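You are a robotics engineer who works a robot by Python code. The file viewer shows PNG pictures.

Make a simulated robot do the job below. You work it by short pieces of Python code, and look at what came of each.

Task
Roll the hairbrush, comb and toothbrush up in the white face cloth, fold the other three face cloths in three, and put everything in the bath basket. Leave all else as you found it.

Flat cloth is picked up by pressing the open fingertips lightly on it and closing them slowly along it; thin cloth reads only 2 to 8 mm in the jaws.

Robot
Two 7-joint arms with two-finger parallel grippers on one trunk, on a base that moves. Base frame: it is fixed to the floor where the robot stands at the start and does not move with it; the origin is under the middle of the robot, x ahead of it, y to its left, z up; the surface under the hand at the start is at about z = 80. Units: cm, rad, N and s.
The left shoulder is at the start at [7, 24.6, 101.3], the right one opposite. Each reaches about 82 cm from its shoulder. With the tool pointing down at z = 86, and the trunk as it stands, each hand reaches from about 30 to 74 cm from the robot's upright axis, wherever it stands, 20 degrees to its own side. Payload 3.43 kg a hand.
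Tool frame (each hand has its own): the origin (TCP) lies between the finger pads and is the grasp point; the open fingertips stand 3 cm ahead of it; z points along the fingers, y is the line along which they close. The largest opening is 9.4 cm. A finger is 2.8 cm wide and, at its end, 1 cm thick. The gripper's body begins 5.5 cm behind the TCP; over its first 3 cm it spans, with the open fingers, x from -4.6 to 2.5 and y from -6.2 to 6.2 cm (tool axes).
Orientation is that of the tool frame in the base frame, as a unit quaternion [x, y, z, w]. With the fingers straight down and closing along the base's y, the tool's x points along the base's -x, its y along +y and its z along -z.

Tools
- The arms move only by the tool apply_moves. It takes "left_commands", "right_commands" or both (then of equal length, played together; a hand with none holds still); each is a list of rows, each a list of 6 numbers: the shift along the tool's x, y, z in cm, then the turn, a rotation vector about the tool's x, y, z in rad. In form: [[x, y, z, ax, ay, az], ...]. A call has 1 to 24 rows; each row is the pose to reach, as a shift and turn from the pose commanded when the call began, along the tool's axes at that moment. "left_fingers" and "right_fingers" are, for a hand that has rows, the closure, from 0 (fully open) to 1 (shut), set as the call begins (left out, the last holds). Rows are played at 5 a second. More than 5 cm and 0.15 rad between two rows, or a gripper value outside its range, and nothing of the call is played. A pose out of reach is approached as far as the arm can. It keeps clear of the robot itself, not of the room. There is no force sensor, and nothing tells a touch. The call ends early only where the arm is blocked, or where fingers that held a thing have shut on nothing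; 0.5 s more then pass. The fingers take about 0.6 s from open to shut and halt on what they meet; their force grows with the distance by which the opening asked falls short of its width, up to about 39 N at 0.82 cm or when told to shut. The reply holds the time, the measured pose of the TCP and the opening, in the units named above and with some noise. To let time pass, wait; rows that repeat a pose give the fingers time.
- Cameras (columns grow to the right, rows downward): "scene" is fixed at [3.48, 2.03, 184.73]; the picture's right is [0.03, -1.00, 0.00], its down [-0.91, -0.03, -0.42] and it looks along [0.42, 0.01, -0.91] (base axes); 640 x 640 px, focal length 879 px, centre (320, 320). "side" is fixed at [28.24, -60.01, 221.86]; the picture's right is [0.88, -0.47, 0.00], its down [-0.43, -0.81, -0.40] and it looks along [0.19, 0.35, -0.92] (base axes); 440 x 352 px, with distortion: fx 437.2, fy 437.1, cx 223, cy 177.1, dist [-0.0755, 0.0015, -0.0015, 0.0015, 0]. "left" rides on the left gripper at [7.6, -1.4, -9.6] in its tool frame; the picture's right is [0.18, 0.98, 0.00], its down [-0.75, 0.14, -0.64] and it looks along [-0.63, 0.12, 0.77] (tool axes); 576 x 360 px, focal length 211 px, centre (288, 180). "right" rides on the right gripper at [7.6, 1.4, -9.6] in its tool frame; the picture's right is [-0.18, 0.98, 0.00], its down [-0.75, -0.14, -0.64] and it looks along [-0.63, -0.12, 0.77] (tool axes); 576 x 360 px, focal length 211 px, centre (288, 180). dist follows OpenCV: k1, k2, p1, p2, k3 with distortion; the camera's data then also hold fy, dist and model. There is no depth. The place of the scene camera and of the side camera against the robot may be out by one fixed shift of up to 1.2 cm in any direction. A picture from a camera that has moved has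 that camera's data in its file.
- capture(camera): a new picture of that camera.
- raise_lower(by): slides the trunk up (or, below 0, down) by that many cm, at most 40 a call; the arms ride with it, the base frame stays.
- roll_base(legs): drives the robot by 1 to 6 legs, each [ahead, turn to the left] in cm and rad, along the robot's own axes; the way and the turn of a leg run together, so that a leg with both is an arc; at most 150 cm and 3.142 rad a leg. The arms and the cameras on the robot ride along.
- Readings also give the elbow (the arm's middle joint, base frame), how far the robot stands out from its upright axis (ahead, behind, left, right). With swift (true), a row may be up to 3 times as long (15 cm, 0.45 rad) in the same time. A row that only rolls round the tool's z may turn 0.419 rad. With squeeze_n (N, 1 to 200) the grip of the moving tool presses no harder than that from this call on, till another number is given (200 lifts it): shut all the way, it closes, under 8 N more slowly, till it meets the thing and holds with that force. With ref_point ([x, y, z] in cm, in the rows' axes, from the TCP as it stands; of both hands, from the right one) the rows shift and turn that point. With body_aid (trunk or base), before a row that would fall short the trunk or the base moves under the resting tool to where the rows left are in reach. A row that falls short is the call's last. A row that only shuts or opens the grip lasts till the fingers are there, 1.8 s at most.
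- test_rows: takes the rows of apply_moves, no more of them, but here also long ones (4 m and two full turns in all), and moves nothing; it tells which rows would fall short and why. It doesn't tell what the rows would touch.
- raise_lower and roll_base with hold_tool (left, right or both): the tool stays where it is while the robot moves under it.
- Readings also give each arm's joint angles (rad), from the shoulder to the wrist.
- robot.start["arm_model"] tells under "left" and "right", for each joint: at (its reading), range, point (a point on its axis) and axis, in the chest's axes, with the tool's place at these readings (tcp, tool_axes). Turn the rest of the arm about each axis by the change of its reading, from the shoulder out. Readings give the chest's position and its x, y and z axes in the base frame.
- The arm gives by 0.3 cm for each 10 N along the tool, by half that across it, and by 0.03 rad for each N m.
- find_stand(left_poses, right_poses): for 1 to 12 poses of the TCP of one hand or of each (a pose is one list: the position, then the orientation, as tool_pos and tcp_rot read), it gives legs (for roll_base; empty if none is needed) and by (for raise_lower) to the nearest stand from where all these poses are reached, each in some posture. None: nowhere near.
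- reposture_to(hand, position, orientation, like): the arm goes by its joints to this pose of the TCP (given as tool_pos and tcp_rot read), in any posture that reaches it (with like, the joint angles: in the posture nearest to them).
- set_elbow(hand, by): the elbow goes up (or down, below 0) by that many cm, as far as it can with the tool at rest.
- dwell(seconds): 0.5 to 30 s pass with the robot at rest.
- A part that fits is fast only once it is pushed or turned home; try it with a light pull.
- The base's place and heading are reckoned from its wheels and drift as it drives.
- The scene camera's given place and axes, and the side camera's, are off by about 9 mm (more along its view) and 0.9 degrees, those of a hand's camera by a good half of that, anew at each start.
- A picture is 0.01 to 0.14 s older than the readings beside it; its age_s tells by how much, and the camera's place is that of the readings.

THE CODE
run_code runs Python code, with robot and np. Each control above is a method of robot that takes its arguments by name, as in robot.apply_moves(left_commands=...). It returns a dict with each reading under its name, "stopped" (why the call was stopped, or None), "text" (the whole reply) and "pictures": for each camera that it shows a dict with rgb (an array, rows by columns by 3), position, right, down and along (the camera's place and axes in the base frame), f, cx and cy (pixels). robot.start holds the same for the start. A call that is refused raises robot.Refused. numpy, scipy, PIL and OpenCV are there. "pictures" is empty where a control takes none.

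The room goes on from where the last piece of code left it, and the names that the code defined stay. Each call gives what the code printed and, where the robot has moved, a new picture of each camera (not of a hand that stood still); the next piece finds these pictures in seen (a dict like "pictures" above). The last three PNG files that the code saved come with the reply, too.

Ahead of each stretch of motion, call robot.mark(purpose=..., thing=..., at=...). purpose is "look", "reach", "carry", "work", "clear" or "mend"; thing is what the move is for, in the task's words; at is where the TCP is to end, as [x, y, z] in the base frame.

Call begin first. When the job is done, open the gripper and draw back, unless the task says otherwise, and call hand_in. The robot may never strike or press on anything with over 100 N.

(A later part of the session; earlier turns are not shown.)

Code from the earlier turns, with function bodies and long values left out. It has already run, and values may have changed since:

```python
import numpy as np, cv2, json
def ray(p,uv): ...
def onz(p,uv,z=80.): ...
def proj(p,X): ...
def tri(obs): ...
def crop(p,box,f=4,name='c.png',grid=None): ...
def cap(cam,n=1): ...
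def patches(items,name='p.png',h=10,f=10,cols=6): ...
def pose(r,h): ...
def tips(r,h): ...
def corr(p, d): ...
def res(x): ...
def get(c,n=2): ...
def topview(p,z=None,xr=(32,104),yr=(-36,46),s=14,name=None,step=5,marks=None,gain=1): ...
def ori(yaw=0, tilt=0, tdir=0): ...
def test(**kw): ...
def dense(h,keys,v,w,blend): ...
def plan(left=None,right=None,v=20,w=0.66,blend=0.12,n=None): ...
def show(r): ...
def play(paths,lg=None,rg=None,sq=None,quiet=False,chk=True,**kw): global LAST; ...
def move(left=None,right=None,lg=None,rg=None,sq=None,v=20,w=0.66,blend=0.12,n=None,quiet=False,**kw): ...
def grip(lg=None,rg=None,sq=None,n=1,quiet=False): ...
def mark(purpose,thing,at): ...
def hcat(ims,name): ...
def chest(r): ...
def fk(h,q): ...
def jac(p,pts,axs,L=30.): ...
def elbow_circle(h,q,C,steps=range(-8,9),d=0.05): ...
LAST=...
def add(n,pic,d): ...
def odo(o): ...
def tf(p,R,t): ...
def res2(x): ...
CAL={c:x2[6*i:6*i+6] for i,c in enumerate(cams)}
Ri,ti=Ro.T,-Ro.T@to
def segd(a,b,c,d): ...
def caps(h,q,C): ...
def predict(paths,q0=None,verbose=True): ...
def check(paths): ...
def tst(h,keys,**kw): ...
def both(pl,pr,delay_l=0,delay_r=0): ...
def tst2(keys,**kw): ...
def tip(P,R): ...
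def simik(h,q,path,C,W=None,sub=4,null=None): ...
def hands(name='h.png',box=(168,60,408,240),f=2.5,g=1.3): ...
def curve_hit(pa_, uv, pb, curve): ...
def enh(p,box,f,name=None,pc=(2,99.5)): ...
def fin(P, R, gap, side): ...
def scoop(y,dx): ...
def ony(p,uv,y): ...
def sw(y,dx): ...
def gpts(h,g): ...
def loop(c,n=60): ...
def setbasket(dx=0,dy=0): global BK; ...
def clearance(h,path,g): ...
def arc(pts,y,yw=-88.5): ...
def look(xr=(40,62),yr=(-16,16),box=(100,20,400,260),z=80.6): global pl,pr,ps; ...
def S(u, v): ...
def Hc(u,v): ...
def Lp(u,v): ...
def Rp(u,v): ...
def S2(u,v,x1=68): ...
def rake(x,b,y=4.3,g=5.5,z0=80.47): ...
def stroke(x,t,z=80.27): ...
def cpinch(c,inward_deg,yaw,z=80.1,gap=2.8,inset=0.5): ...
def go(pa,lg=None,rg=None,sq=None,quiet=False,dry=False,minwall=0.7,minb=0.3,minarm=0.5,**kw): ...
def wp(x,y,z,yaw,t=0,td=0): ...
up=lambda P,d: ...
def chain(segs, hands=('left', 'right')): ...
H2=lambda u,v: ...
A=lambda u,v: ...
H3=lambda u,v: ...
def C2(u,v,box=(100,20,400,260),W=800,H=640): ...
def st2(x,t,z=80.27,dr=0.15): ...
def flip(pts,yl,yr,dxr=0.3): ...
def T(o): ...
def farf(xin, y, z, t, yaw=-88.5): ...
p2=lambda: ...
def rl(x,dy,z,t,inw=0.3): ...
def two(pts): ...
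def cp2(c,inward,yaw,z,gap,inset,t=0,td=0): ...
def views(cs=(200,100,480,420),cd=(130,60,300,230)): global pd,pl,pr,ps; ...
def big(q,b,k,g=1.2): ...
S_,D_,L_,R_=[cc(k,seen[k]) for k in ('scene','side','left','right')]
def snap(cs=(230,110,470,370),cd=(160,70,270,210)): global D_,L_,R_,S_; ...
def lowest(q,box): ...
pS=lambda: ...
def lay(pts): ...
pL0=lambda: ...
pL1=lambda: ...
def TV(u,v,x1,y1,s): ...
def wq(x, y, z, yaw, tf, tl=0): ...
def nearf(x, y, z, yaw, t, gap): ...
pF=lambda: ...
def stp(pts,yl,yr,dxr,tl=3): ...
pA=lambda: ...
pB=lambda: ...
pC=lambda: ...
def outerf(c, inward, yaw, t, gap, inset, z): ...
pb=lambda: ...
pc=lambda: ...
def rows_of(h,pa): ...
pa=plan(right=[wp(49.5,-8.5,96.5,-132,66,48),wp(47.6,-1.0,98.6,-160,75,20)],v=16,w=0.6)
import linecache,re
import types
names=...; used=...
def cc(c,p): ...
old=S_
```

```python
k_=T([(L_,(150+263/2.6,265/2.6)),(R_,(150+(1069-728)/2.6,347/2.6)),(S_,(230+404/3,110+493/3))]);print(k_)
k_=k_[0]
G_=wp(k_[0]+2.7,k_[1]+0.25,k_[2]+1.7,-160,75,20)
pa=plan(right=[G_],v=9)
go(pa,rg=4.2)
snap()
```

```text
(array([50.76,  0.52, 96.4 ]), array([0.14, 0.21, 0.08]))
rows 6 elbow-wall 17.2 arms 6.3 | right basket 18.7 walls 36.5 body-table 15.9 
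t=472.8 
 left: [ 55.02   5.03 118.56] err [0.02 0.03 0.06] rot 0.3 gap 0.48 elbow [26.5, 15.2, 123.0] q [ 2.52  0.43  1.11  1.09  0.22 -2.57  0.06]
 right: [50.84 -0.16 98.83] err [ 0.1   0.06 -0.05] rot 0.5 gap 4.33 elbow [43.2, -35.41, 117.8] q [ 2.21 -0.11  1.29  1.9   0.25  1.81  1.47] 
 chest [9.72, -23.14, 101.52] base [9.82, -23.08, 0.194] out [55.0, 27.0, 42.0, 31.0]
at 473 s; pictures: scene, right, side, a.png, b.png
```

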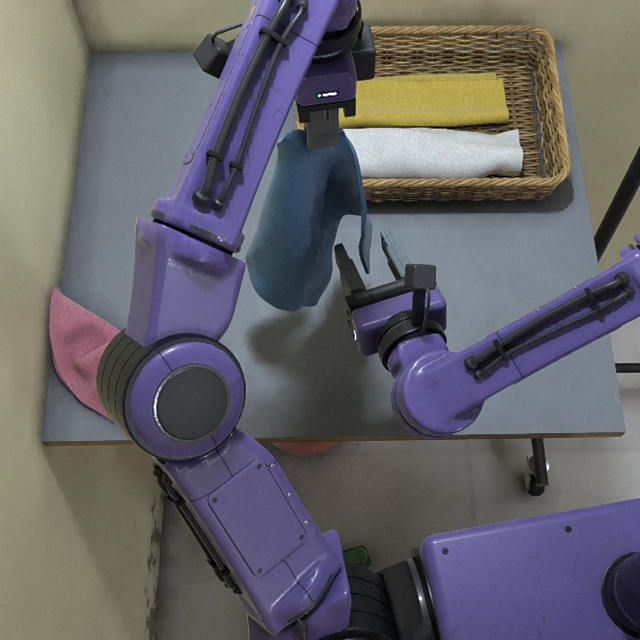

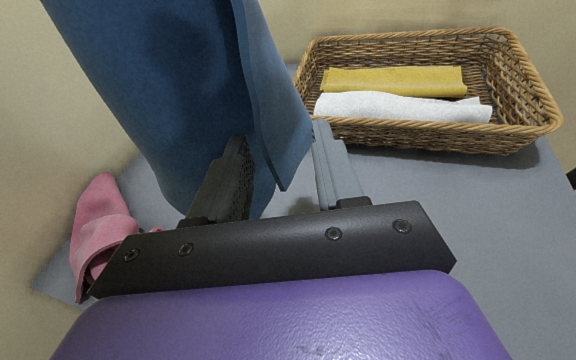

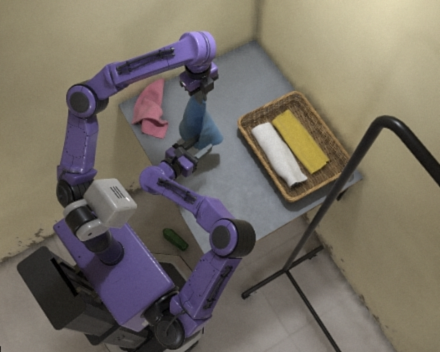

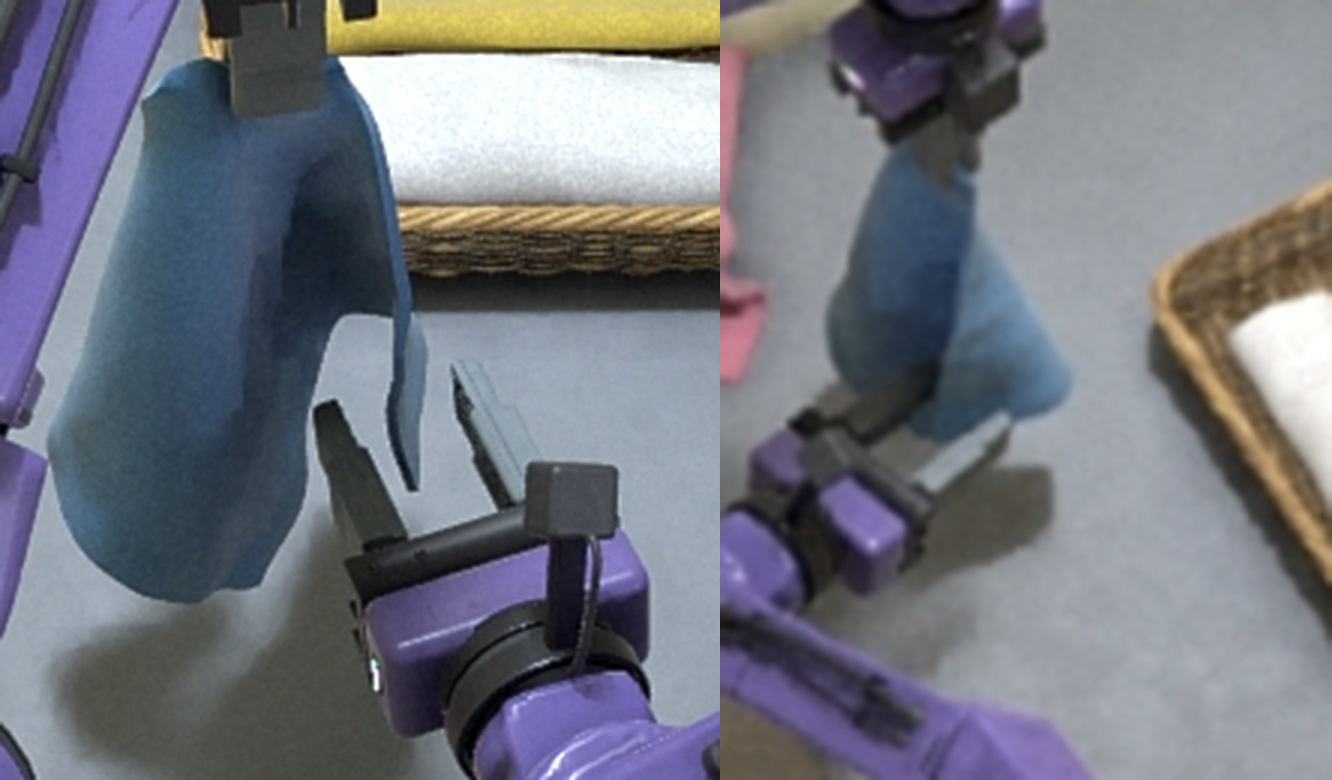

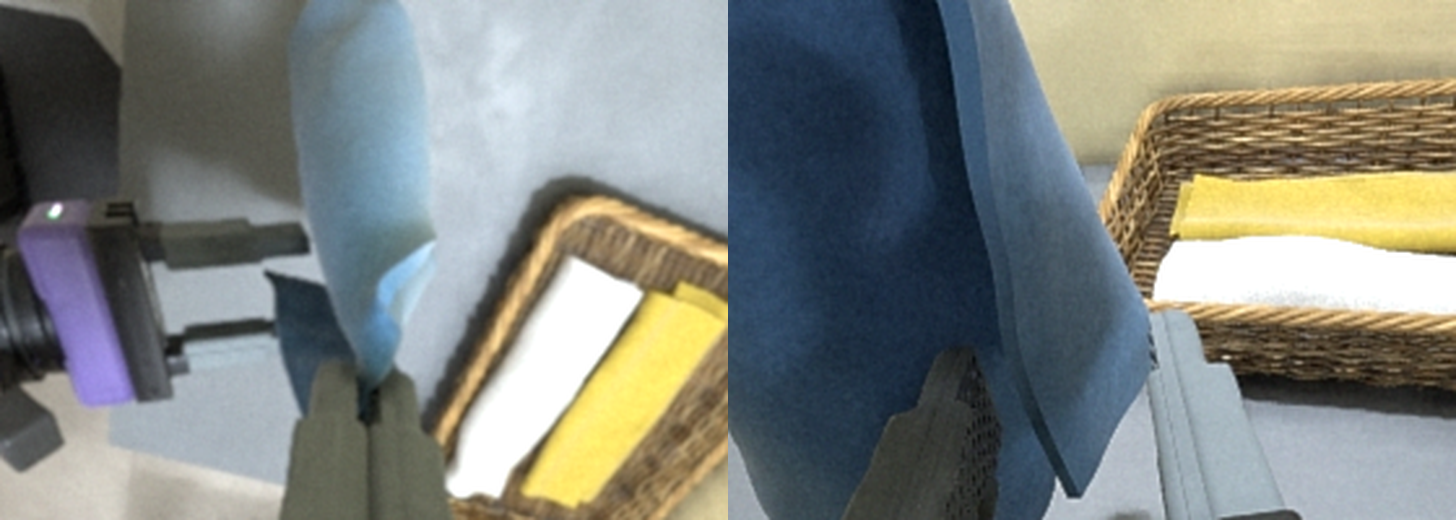

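```python
r=grip(rg=0,sq=22)
snap()
import linecache
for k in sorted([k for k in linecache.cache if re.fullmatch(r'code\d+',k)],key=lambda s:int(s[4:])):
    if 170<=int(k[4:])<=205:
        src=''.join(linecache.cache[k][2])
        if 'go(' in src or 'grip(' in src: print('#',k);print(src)
```

```text
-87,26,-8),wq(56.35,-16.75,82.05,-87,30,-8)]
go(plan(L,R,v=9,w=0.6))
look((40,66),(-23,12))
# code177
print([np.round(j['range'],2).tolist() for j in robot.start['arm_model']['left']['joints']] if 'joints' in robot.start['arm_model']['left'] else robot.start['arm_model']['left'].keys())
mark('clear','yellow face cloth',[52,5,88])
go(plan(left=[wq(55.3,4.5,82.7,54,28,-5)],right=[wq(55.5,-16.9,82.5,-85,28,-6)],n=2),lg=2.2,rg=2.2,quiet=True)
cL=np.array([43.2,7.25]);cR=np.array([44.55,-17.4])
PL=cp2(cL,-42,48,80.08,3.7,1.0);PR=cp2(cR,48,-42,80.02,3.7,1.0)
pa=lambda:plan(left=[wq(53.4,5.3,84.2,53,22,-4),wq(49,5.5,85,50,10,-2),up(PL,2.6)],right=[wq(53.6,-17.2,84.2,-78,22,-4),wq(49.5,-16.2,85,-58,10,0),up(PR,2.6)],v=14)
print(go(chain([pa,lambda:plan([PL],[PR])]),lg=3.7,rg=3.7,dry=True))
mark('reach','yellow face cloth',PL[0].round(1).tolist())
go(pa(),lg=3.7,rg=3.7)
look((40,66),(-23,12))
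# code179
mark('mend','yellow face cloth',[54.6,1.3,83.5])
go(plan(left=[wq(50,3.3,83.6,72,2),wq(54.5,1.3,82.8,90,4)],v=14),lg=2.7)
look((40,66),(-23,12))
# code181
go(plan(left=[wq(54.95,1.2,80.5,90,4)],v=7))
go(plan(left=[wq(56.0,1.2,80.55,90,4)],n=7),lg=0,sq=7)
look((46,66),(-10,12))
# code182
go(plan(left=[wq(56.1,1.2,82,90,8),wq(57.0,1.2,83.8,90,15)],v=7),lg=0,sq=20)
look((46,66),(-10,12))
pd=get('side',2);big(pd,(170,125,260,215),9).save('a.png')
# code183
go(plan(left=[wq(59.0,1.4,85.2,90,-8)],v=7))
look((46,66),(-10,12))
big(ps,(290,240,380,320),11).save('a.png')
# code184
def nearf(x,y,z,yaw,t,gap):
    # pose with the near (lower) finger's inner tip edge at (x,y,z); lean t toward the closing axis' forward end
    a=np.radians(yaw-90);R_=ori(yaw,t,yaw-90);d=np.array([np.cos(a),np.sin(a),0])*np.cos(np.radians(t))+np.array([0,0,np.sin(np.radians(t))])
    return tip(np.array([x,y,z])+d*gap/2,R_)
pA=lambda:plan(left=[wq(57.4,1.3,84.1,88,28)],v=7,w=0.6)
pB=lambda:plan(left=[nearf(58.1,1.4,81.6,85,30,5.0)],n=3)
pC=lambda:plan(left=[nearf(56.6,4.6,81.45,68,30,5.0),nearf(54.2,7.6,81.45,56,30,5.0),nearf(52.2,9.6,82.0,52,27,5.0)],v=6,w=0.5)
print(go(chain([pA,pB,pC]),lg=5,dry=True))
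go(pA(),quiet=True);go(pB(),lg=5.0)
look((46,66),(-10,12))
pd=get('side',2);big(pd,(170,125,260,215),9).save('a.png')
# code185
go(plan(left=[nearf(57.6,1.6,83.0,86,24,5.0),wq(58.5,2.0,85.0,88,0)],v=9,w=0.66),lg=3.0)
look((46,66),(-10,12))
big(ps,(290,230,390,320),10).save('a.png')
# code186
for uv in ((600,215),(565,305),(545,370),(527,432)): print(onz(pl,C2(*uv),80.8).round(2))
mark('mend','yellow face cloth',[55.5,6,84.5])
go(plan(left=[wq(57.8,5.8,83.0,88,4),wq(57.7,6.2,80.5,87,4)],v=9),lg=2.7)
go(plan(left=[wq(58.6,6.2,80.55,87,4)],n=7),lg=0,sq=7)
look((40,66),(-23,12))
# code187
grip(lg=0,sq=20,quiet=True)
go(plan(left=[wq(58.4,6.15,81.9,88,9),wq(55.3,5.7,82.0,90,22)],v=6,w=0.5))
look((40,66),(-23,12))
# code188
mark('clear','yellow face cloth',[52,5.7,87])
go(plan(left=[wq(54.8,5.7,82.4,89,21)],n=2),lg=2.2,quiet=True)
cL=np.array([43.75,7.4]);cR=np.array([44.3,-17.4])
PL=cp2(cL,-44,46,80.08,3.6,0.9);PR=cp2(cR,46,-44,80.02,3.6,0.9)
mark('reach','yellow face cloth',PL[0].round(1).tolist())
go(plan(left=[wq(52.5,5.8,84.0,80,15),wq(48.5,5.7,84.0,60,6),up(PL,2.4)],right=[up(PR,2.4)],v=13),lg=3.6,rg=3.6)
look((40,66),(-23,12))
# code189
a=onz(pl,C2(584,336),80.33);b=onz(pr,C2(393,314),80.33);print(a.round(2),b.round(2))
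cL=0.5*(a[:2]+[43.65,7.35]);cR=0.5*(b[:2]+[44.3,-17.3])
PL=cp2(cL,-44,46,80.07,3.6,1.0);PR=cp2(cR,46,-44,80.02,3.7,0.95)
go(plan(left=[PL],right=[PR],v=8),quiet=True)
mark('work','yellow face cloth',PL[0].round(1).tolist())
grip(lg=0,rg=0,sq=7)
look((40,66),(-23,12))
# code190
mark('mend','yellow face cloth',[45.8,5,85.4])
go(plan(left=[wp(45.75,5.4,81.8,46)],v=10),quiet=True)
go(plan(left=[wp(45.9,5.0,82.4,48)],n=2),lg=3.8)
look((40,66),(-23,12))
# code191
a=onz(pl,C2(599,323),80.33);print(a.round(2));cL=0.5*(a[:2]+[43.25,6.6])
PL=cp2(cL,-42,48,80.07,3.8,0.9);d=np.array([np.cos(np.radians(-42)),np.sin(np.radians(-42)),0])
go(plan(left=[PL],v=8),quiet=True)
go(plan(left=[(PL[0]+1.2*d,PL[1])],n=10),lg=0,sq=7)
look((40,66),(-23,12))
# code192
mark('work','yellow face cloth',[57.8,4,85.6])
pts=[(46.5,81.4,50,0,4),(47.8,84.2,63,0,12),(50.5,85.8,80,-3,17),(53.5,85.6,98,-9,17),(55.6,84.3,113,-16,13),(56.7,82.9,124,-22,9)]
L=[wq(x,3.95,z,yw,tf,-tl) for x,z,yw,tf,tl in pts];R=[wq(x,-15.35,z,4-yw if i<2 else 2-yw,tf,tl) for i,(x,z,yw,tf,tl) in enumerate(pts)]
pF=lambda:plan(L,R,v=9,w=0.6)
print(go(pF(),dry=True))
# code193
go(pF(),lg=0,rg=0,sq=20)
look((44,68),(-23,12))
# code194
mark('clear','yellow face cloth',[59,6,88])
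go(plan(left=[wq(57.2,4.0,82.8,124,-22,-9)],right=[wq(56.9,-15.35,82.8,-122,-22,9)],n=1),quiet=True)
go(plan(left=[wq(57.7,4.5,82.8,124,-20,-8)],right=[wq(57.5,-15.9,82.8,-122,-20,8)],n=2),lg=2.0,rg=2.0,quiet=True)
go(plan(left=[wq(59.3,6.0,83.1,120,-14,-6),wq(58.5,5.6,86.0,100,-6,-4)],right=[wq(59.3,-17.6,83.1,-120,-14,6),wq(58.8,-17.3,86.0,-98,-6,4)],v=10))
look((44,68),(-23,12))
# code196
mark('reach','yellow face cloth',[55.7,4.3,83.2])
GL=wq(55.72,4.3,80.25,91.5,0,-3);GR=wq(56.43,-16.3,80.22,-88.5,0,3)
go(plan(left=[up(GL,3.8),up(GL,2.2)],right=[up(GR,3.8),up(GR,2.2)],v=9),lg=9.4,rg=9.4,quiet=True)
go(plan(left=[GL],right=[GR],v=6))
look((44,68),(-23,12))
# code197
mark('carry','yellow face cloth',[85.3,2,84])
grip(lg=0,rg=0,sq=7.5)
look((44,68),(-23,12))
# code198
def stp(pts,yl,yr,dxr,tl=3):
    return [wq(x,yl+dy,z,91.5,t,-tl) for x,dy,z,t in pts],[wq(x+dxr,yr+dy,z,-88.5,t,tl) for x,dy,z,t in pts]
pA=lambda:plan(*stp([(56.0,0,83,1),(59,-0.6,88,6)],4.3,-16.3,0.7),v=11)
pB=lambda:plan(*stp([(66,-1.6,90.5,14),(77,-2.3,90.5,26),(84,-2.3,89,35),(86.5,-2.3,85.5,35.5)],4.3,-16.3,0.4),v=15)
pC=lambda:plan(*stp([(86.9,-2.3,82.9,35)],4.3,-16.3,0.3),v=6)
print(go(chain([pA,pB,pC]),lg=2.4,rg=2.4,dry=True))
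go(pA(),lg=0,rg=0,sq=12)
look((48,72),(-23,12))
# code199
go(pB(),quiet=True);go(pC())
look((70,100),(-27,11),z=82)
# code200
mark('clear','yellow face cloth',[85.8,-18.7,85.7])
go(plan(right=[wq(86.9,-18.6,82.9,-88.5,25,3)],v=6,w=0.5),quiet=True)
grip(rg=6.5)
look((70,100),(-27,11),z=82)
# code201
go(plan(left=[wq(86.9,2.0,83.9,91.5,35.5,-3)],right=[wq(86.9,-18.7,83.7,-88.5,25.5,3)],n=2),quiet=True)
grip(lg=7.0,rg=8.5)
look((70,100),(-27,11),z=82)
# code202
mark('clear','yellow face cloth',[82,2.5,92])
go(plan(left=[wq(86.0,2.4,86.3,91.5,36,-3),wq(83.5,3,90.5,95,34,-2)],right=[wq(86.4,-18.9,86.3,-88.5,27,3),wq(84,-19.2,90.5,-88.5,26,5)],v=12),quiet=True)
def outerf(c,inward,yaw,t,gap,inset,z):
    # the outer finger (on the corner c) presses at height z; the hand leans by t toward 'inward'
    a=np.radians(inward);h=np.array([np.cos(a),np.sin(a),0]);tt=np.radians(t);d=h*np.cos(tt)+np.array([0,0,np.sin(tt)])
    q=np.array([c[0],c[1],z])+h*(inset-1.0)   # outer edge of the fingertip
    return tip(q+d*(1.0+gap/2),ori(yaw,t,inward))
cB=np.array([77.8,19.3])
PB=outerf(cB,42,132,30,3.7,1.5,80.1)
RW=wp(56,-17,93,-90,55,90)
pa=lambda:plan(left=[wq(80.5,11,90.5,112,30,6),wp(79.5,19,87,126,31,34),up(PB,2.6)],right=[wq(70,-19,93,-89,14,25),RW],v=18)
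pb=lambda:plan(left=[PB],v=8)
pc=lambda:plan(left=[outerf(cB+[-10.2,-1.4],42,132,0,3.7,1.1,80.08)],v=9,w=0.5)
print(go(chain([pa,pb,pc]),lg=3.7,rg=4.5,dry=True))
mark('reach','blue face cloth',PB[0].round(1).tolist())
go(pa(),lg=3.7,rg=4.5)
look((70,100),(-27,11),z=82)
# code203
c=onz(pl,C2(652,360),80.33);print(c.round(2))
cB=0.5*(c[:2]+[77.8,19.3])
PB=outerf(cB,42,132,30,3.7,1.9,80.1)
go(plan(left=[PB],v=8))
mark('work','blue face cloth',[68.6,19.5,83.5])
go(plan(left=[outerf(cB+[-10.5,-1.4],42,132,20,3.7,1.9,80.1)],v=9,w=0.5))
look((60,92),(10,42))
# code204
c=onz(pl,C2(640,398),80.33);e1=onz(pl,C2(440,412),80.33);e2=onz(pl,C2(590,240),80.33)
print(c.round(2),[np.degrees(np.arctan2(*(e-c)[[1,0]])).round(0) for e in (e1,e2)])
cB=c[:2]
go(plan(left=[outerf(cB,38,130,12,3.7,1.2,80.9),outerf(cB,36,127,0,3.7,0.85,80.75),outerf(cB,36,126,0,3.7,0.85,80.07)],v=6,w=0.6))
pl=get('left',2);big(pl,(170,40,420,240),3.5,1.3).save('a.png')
at 475 s; pictures: scene, right, side, a.png, b.png
```

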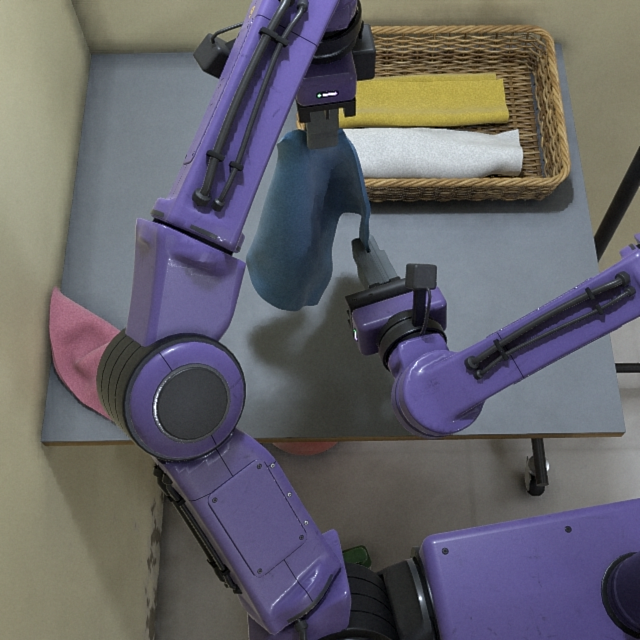

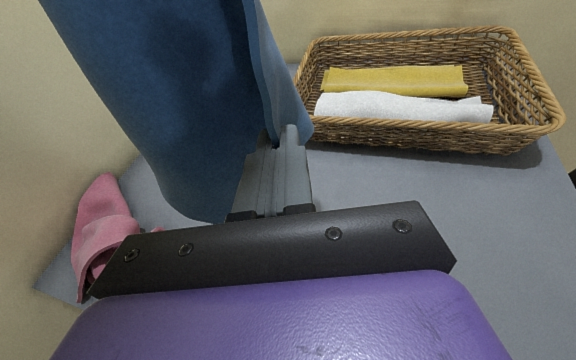

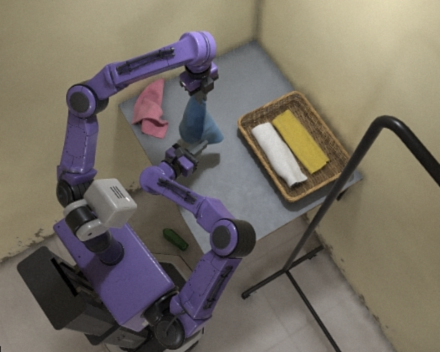

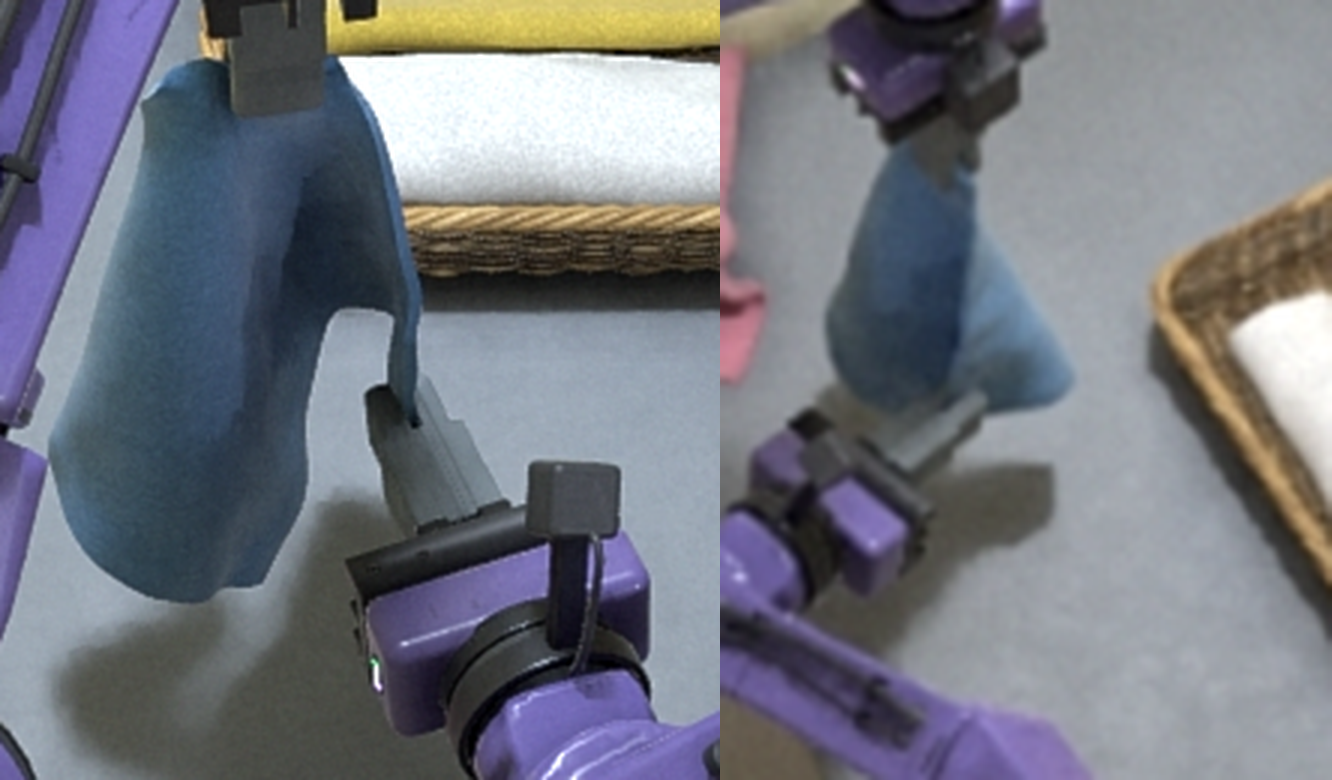

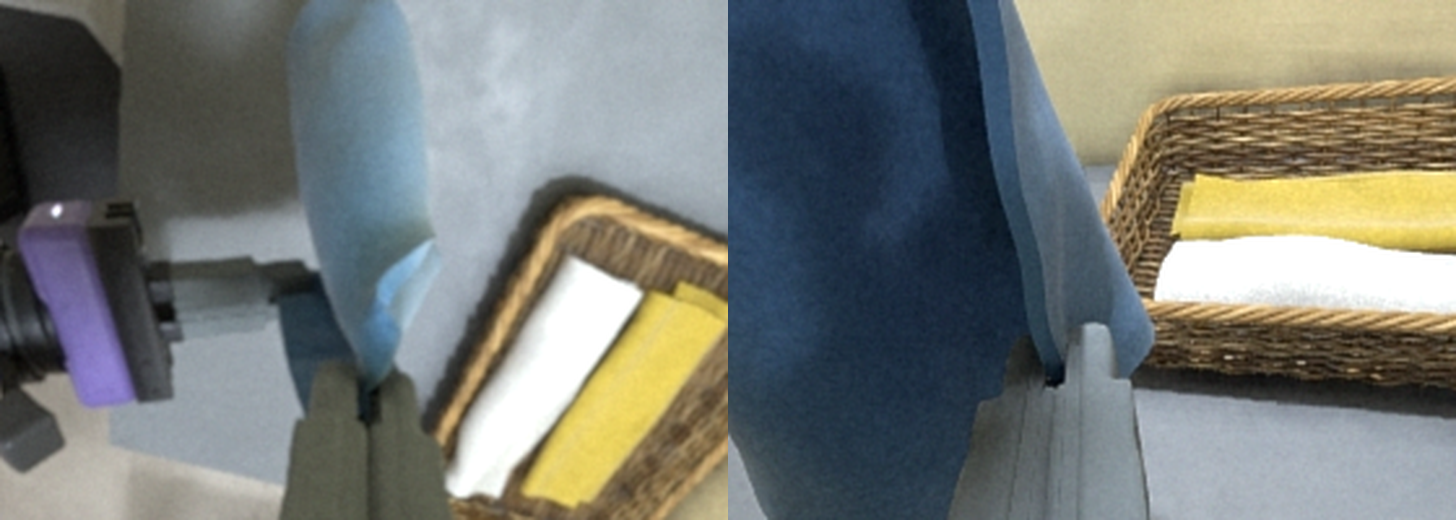

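```python
show(LAST)
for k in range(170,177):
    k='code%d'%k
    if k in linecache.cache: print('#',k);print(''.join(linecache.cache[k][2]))
```

```text
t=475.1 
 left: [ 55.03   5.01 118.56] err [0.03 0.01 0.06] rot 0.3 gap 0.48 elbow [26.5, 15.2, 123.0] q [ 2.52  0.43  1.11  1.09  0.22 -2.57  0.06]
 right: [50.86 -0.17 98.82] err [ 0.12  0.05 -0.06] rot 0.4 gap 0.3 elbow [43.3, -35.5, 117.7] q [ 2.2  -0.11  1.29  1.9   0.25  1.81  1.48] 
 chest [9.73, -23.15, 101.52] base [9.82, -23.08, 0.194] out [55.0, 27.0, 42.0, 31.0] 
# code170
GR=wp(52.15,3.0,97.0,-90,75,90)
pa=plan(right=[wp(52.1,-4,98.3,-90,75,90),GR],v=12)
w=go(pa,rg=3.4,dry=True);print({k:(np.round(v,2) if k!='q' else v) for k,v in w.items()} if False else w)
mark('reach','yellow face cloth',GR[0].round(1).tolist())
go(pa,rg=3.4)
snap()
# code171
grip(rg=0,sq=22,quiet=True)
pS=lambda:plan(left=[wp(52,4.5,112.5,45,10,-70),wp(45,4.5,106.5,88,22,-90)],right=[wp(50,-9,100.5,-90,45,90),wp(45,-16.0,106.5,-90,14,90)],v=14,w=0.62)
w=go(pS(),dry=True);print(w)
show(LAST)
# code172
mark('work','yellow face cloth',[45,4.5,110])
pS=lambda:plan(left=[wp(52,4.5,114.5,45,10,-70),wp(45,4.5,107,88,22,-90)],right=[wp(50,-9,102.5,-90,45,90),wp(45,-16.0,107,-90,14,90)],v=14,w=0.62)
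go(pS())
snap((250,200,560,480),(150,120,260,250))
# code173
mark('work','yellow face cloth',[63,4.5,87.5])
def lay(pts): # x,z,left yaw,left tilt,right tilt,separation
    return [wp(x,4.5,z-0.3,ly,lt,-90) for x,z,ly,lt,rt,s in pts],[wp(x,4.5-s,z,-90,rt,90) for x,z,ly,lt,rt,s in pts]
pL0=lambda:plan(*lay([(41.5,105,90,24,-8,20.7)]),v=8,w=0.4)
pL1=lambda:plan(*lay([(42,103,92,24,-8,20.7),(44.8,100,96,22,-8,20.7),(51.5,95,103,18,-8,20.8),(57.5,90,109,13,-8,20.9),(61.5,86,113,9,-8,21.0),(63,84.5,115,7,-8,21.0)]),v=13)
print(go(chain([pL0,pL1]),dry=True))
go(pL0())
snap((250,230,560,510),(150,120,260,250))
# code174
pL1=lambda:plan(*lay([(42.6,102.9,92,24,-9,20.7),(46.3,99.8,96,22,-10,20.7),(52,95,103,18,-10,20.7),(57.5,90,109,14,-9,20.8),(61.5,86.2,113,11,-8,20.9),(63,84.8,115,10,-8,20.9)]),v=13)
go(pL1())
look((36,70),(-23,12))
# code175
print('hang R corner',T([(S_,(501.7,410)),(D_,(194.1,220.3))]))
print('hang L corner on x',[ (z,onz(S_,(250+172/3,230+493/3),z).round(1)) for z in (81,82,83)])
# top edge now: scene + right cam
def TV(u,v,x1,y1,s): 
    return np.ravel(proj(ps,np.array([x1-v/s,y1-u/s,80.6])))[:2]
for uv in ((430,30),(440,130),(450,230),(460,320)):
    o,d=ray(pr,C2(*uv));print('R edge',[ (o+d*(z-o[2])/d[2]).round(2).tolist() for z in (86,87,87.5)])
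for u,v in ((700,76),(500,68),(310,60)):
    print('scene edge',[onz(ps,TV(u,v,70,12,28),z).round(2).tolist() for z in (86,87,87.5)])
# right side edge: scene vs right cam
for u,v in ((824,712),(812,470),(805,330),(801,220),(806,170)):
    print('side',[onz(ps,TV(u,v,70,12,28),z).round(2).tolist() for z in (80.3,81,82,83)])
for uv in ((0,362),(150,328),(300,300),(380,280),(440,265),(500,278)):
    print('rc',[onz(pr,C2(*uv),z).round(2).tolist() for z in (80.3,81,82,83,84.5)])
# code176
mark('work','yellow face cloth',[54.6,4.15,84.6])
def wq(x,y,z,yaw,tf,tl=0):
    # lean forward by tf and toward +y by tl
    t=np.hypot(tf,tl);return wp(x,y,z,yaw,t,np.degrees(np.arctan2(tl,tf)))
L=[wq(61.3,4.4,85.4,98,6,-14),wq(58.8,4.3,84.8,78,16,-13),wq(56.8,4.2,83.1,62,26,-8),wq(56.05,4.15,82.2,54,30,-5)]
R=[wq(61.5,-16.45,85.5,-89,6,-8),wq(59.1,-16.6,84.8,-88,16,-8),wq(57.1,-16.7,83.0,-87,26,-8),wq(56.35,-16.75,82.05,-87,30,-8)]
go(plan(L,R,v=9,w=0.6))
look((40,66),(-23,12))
at 475 s; pictures: none, as the robot has not moved
```

```python
def lay2(pts): # x,z,left yaw,left tilt,right tilt,separation
    return [wp(x,4.5,z-0.3,ly,lt,-90) for x,z,ly,lt,rt,s in pts],[wp(x,4.5-s,z,-90,rt,90) for x,z,ly,lt,rt,s in pts]
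pS=lambda:plan(left=[wp(52.5,4.5,114.5,-84,8,-90),wp(46.5,4.5,108.5,-88,20,-90),wp(42,4.5,105.2,-90,24,-90)],
               right=[wp(51.5,-8,102,-122,50,58),wp(46.5,-15,106.5,-97,12,83),wp(42,-16.0,105.5,-90,-7,90)],v=13,w=0.6)
pL1=lambda:plan(*lay2([(42.6,102.9,-88,24,-9,20.7),(46.3,99.8,-84,22,-10,20.7),(52,95,-77,18,-10,20.7),(57.5,90,-71,14,-9,20.8),(61.5,86.2,-67,11,-8,20.9),(63,84.8,-65,10,-8,20.9)]),v=13)
pa=pS()
print([round(float(np.linalg.norm(a[0]+a[1].apply([0,0,3])-b[0]-b[1].apply([0,0,3]))),1) for a,b in zip(pa['left'],pa['right'])])
ch=chain([pS,pL1]);go(ch,dry=True);predict(ch);predict(pa)
```

```text
[17.8, 17.5, 17.0, 16.7, 16.3, 16.0, 16.0, 16.0, 16.1, 16.4, 16.9, 17.6, 18.5, 19.3, 19.9, 20.2, 20.4, 20.5]
rows 32 elbow-wall 2.4 arms 5.7 | left basket 4.2 walls 20.1 body-table 8.1 | right basket 5.0 walls 31.2 body-table 8.6 
rows 32 wall 2.4 arms 5.7 body-cam low 91.9 body
  left end q [ 1.94  0.62  1.15  1.39 -0.59 -1.62 -0.19] elbow [ 32.24  21.35 109.6 ] margin 0.31 j6 min|j6| 1.62 err 0.00
  right end q [ 1.98  0.19  1.16  1.32  1.43  1.82 -0.93] elbow [ 48.53 -43.18 111.85] margin 0.34 j2 min|j6| 1.20 err 0.00
rows 18 wall 2.6 arms 8.9 body-cam low 96.7 body
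  left end q [ 2.43  1.18  1.32  1.95 -0.01 -2.09 -0.14] elbow [ 15.93  29.42 111.4 ] margin 0.31 j6 min|j6| 2.09 err 0.00
  right end q [ 2.42  0.26  1.49  1.67  1.64  2.19 -0.74] elbow [ 41.07 -46.6  123.02] margin 0.34 j2 min|j6| 1.20 err 0.00
at 475 s; pictures: scene, side
```

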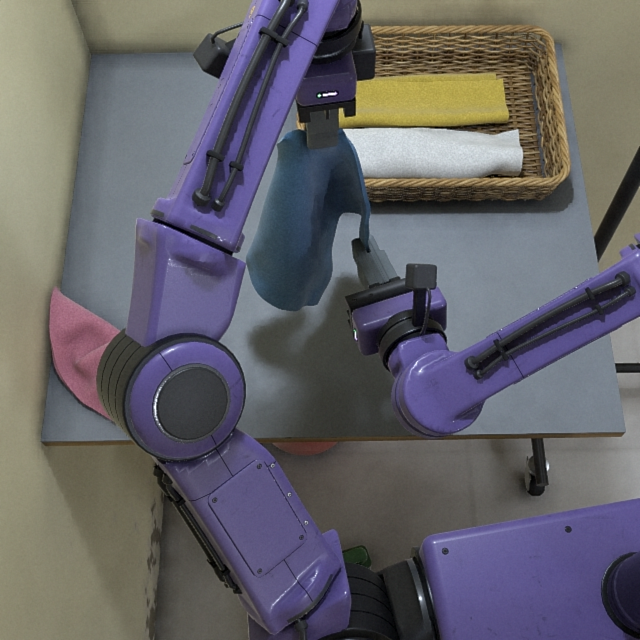

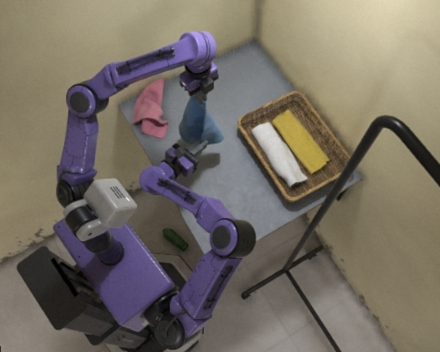

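```python
Y0=2.5
def lay2(pts): # x,z,left yaw,left tilt,right tilt,separation
    return [wp(x,Y0,z-0.3,ly,lt,-90) for x,z,ly,lt,rt,s in pts],[wp(x,Y0-s,z,-90,rt,90) for x,z,ly,lt,rt,s in pts]
pS=lambda:plan(left=[wp(52.5,4.3,114.7,-84,8,-90),wp(46.5,3.0,108.8,-88,20,-90),wp(42,Y0,105.2,-90,24,-90)],
               right=[wp(51.5,-9,102,-122,50,58),wp(46.5,-16.6,106.5,-97,12,83),wp(42,Y0-20.5,105.5,-90,-7,90)],v=13,w=0.6)
pL1=lambda:plan(*lay2([(42.6,102.9,-88,24,-9,20.7),(46.3,99.8,-84,22,-10,20.7),(52,95,-77,18,-10,20.7),(57.5,90,-71,14,-9,20.8),(61.5,86.2,-67,11,-8,20.9),(63,84.8,-65,10,-8,20.9)]),v=13)
go(chain([pS,pL1]),dry=True)
pa=pS()
mark('work','blue face cloth',pa['left'][-1][0])
go(pa,lg=0,rg=0,sq=22)
snap((270,230,580,510),(150,120,260,250))
```

```text
rows 32 elbow-wall 2.8 arms 5.7 | left basket 4.2 walls 22.1 body-table 8.1 | right basket 5.1 walls 31.2 body-table 8.6 
rows 18 elbow-wall 3.0 arms 8.9 | left basket 31.3 walls 22.1 body-table 28.3 | right basket 19.4 walls 37.2 body-table 16.2 
t=479.5 
 left: [ 41.92   3.43 107.97] err [-0.08 -0.29  0.03] rot 0.5 gap 0.48 elbow [16.6, 29.0, 112.2] q [ 2.44  1.14  1.32  1.97 -0.02 -2.01 -0.14]
 right: [ 42.05 -17.34 108.55] err [0.05 0.29 0.07] rot 0.4 gap 0.3 elbow [41.0, -48.4, 122.9] q [ 2.43  0.32  1.48  1.72  1.65  2.19 -0.74] 
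 chest [9.72, -23.15, 101.49] base [9.82, -23.08, 0.194] out [44.0, 27.0, 57.0, 37.0]
at 481 s; pictures: scene, right, left, side, a.png, b.png
```

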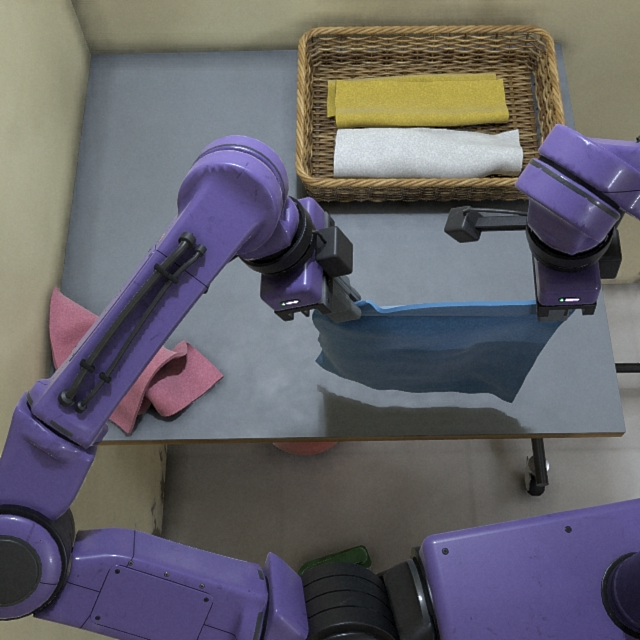

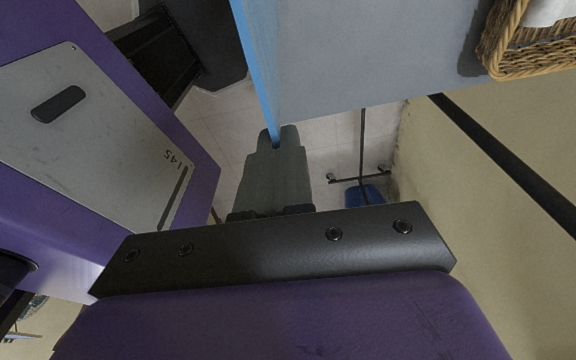

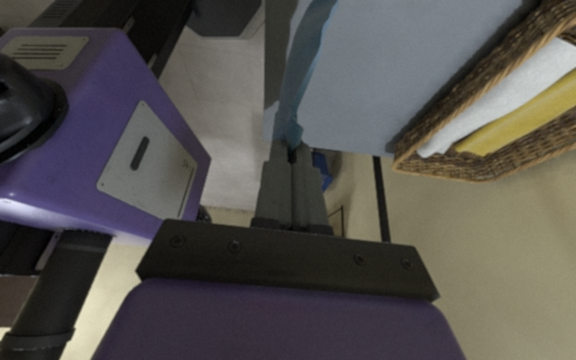

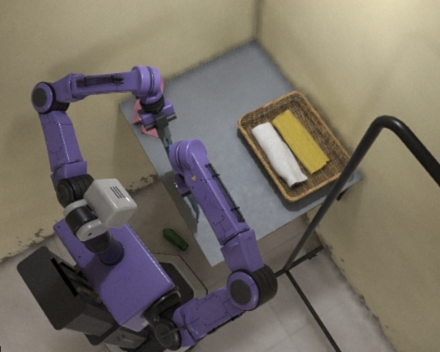

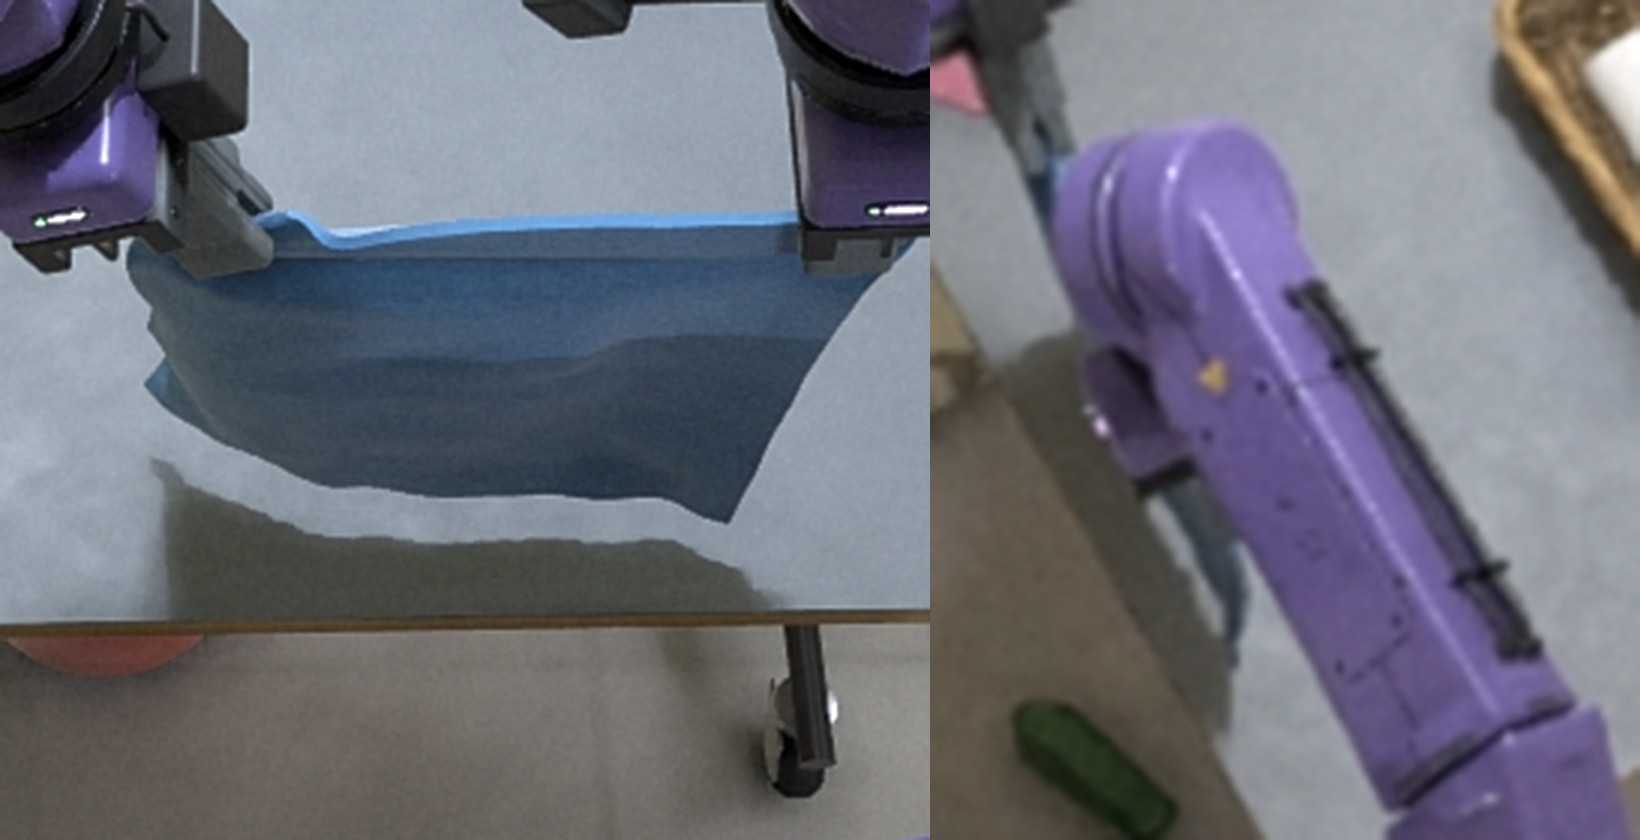

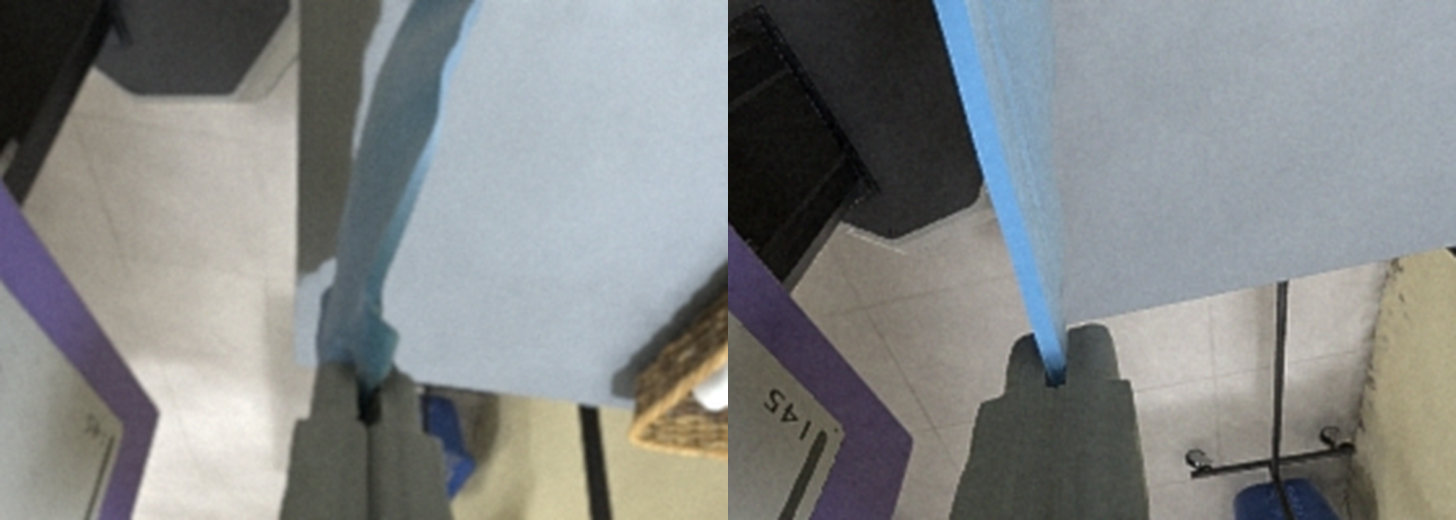

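```python
pa=plan(*lay2([(42.0,103.4,-90,34,-7,19.5)]),v=6,w=0.35)
go(pa,dry=True);predict(pa)
mark('work','blue face cloth',[63,Y0,87.5])
go(pa)
snap((270,230,580,510),(150,120,260,250))
```

```text
rows 5 elbow-wall 1.7 arms 9.0 | left basket 30.9 walls 18.9 body-table 25.7 | right basket 31.8 walls 44.9 body-table 27.2 
rows 5 wall 1.7 arms 9.0 body-cam low 107.6 cam
  left end q [ 2.35  1.27  1.32  2.02 -0.06 -1.88 -0.29] elbow [ 14.86  30.3  109.04] margin 0.49 j4 min|j6| 1.88 err 0.00
  right end q [ 2.39  0.3   1.48  1.76  1.64  2.13 -0.68] elbow [ 41.83 -47.76 122.19] margin 0.53 j1 min|j6| 2.13 err 0.00
rows 5 elbow-wall 1.7 arms 9.0 | left basket 30.9 walls 18.9 body-table 25.7 | right basket 31.8 walls 44.9 body-table 27.2 
t=484.5 
 left: [ 42.     4.15 105.62] err [ 0.   -0.03  0.03] rot 0.2 gap 0.48 elbow [14.8, 30.3, 109.1] q [ 2.36  1.26  1.31  2.03 -0.06 -1.87 -0.29]
 right: [ 42.04 -16.53 106.36] err [ 0.04  0.1  -0.02] rot 0.4 gap 0.3 elbow [41.8, -47.6, 122.2] q [ 2.39  0.3   1.48  1.75  1.64  2.14 -0.68] 
 chest [9.73, -23.16, 101.49] base [9.82, -23.08, 0.194] out [45.0, 27.0, 58.0, 36.0]
at 485 s; pictures: scene, right, left, side, a.png, b.png
```

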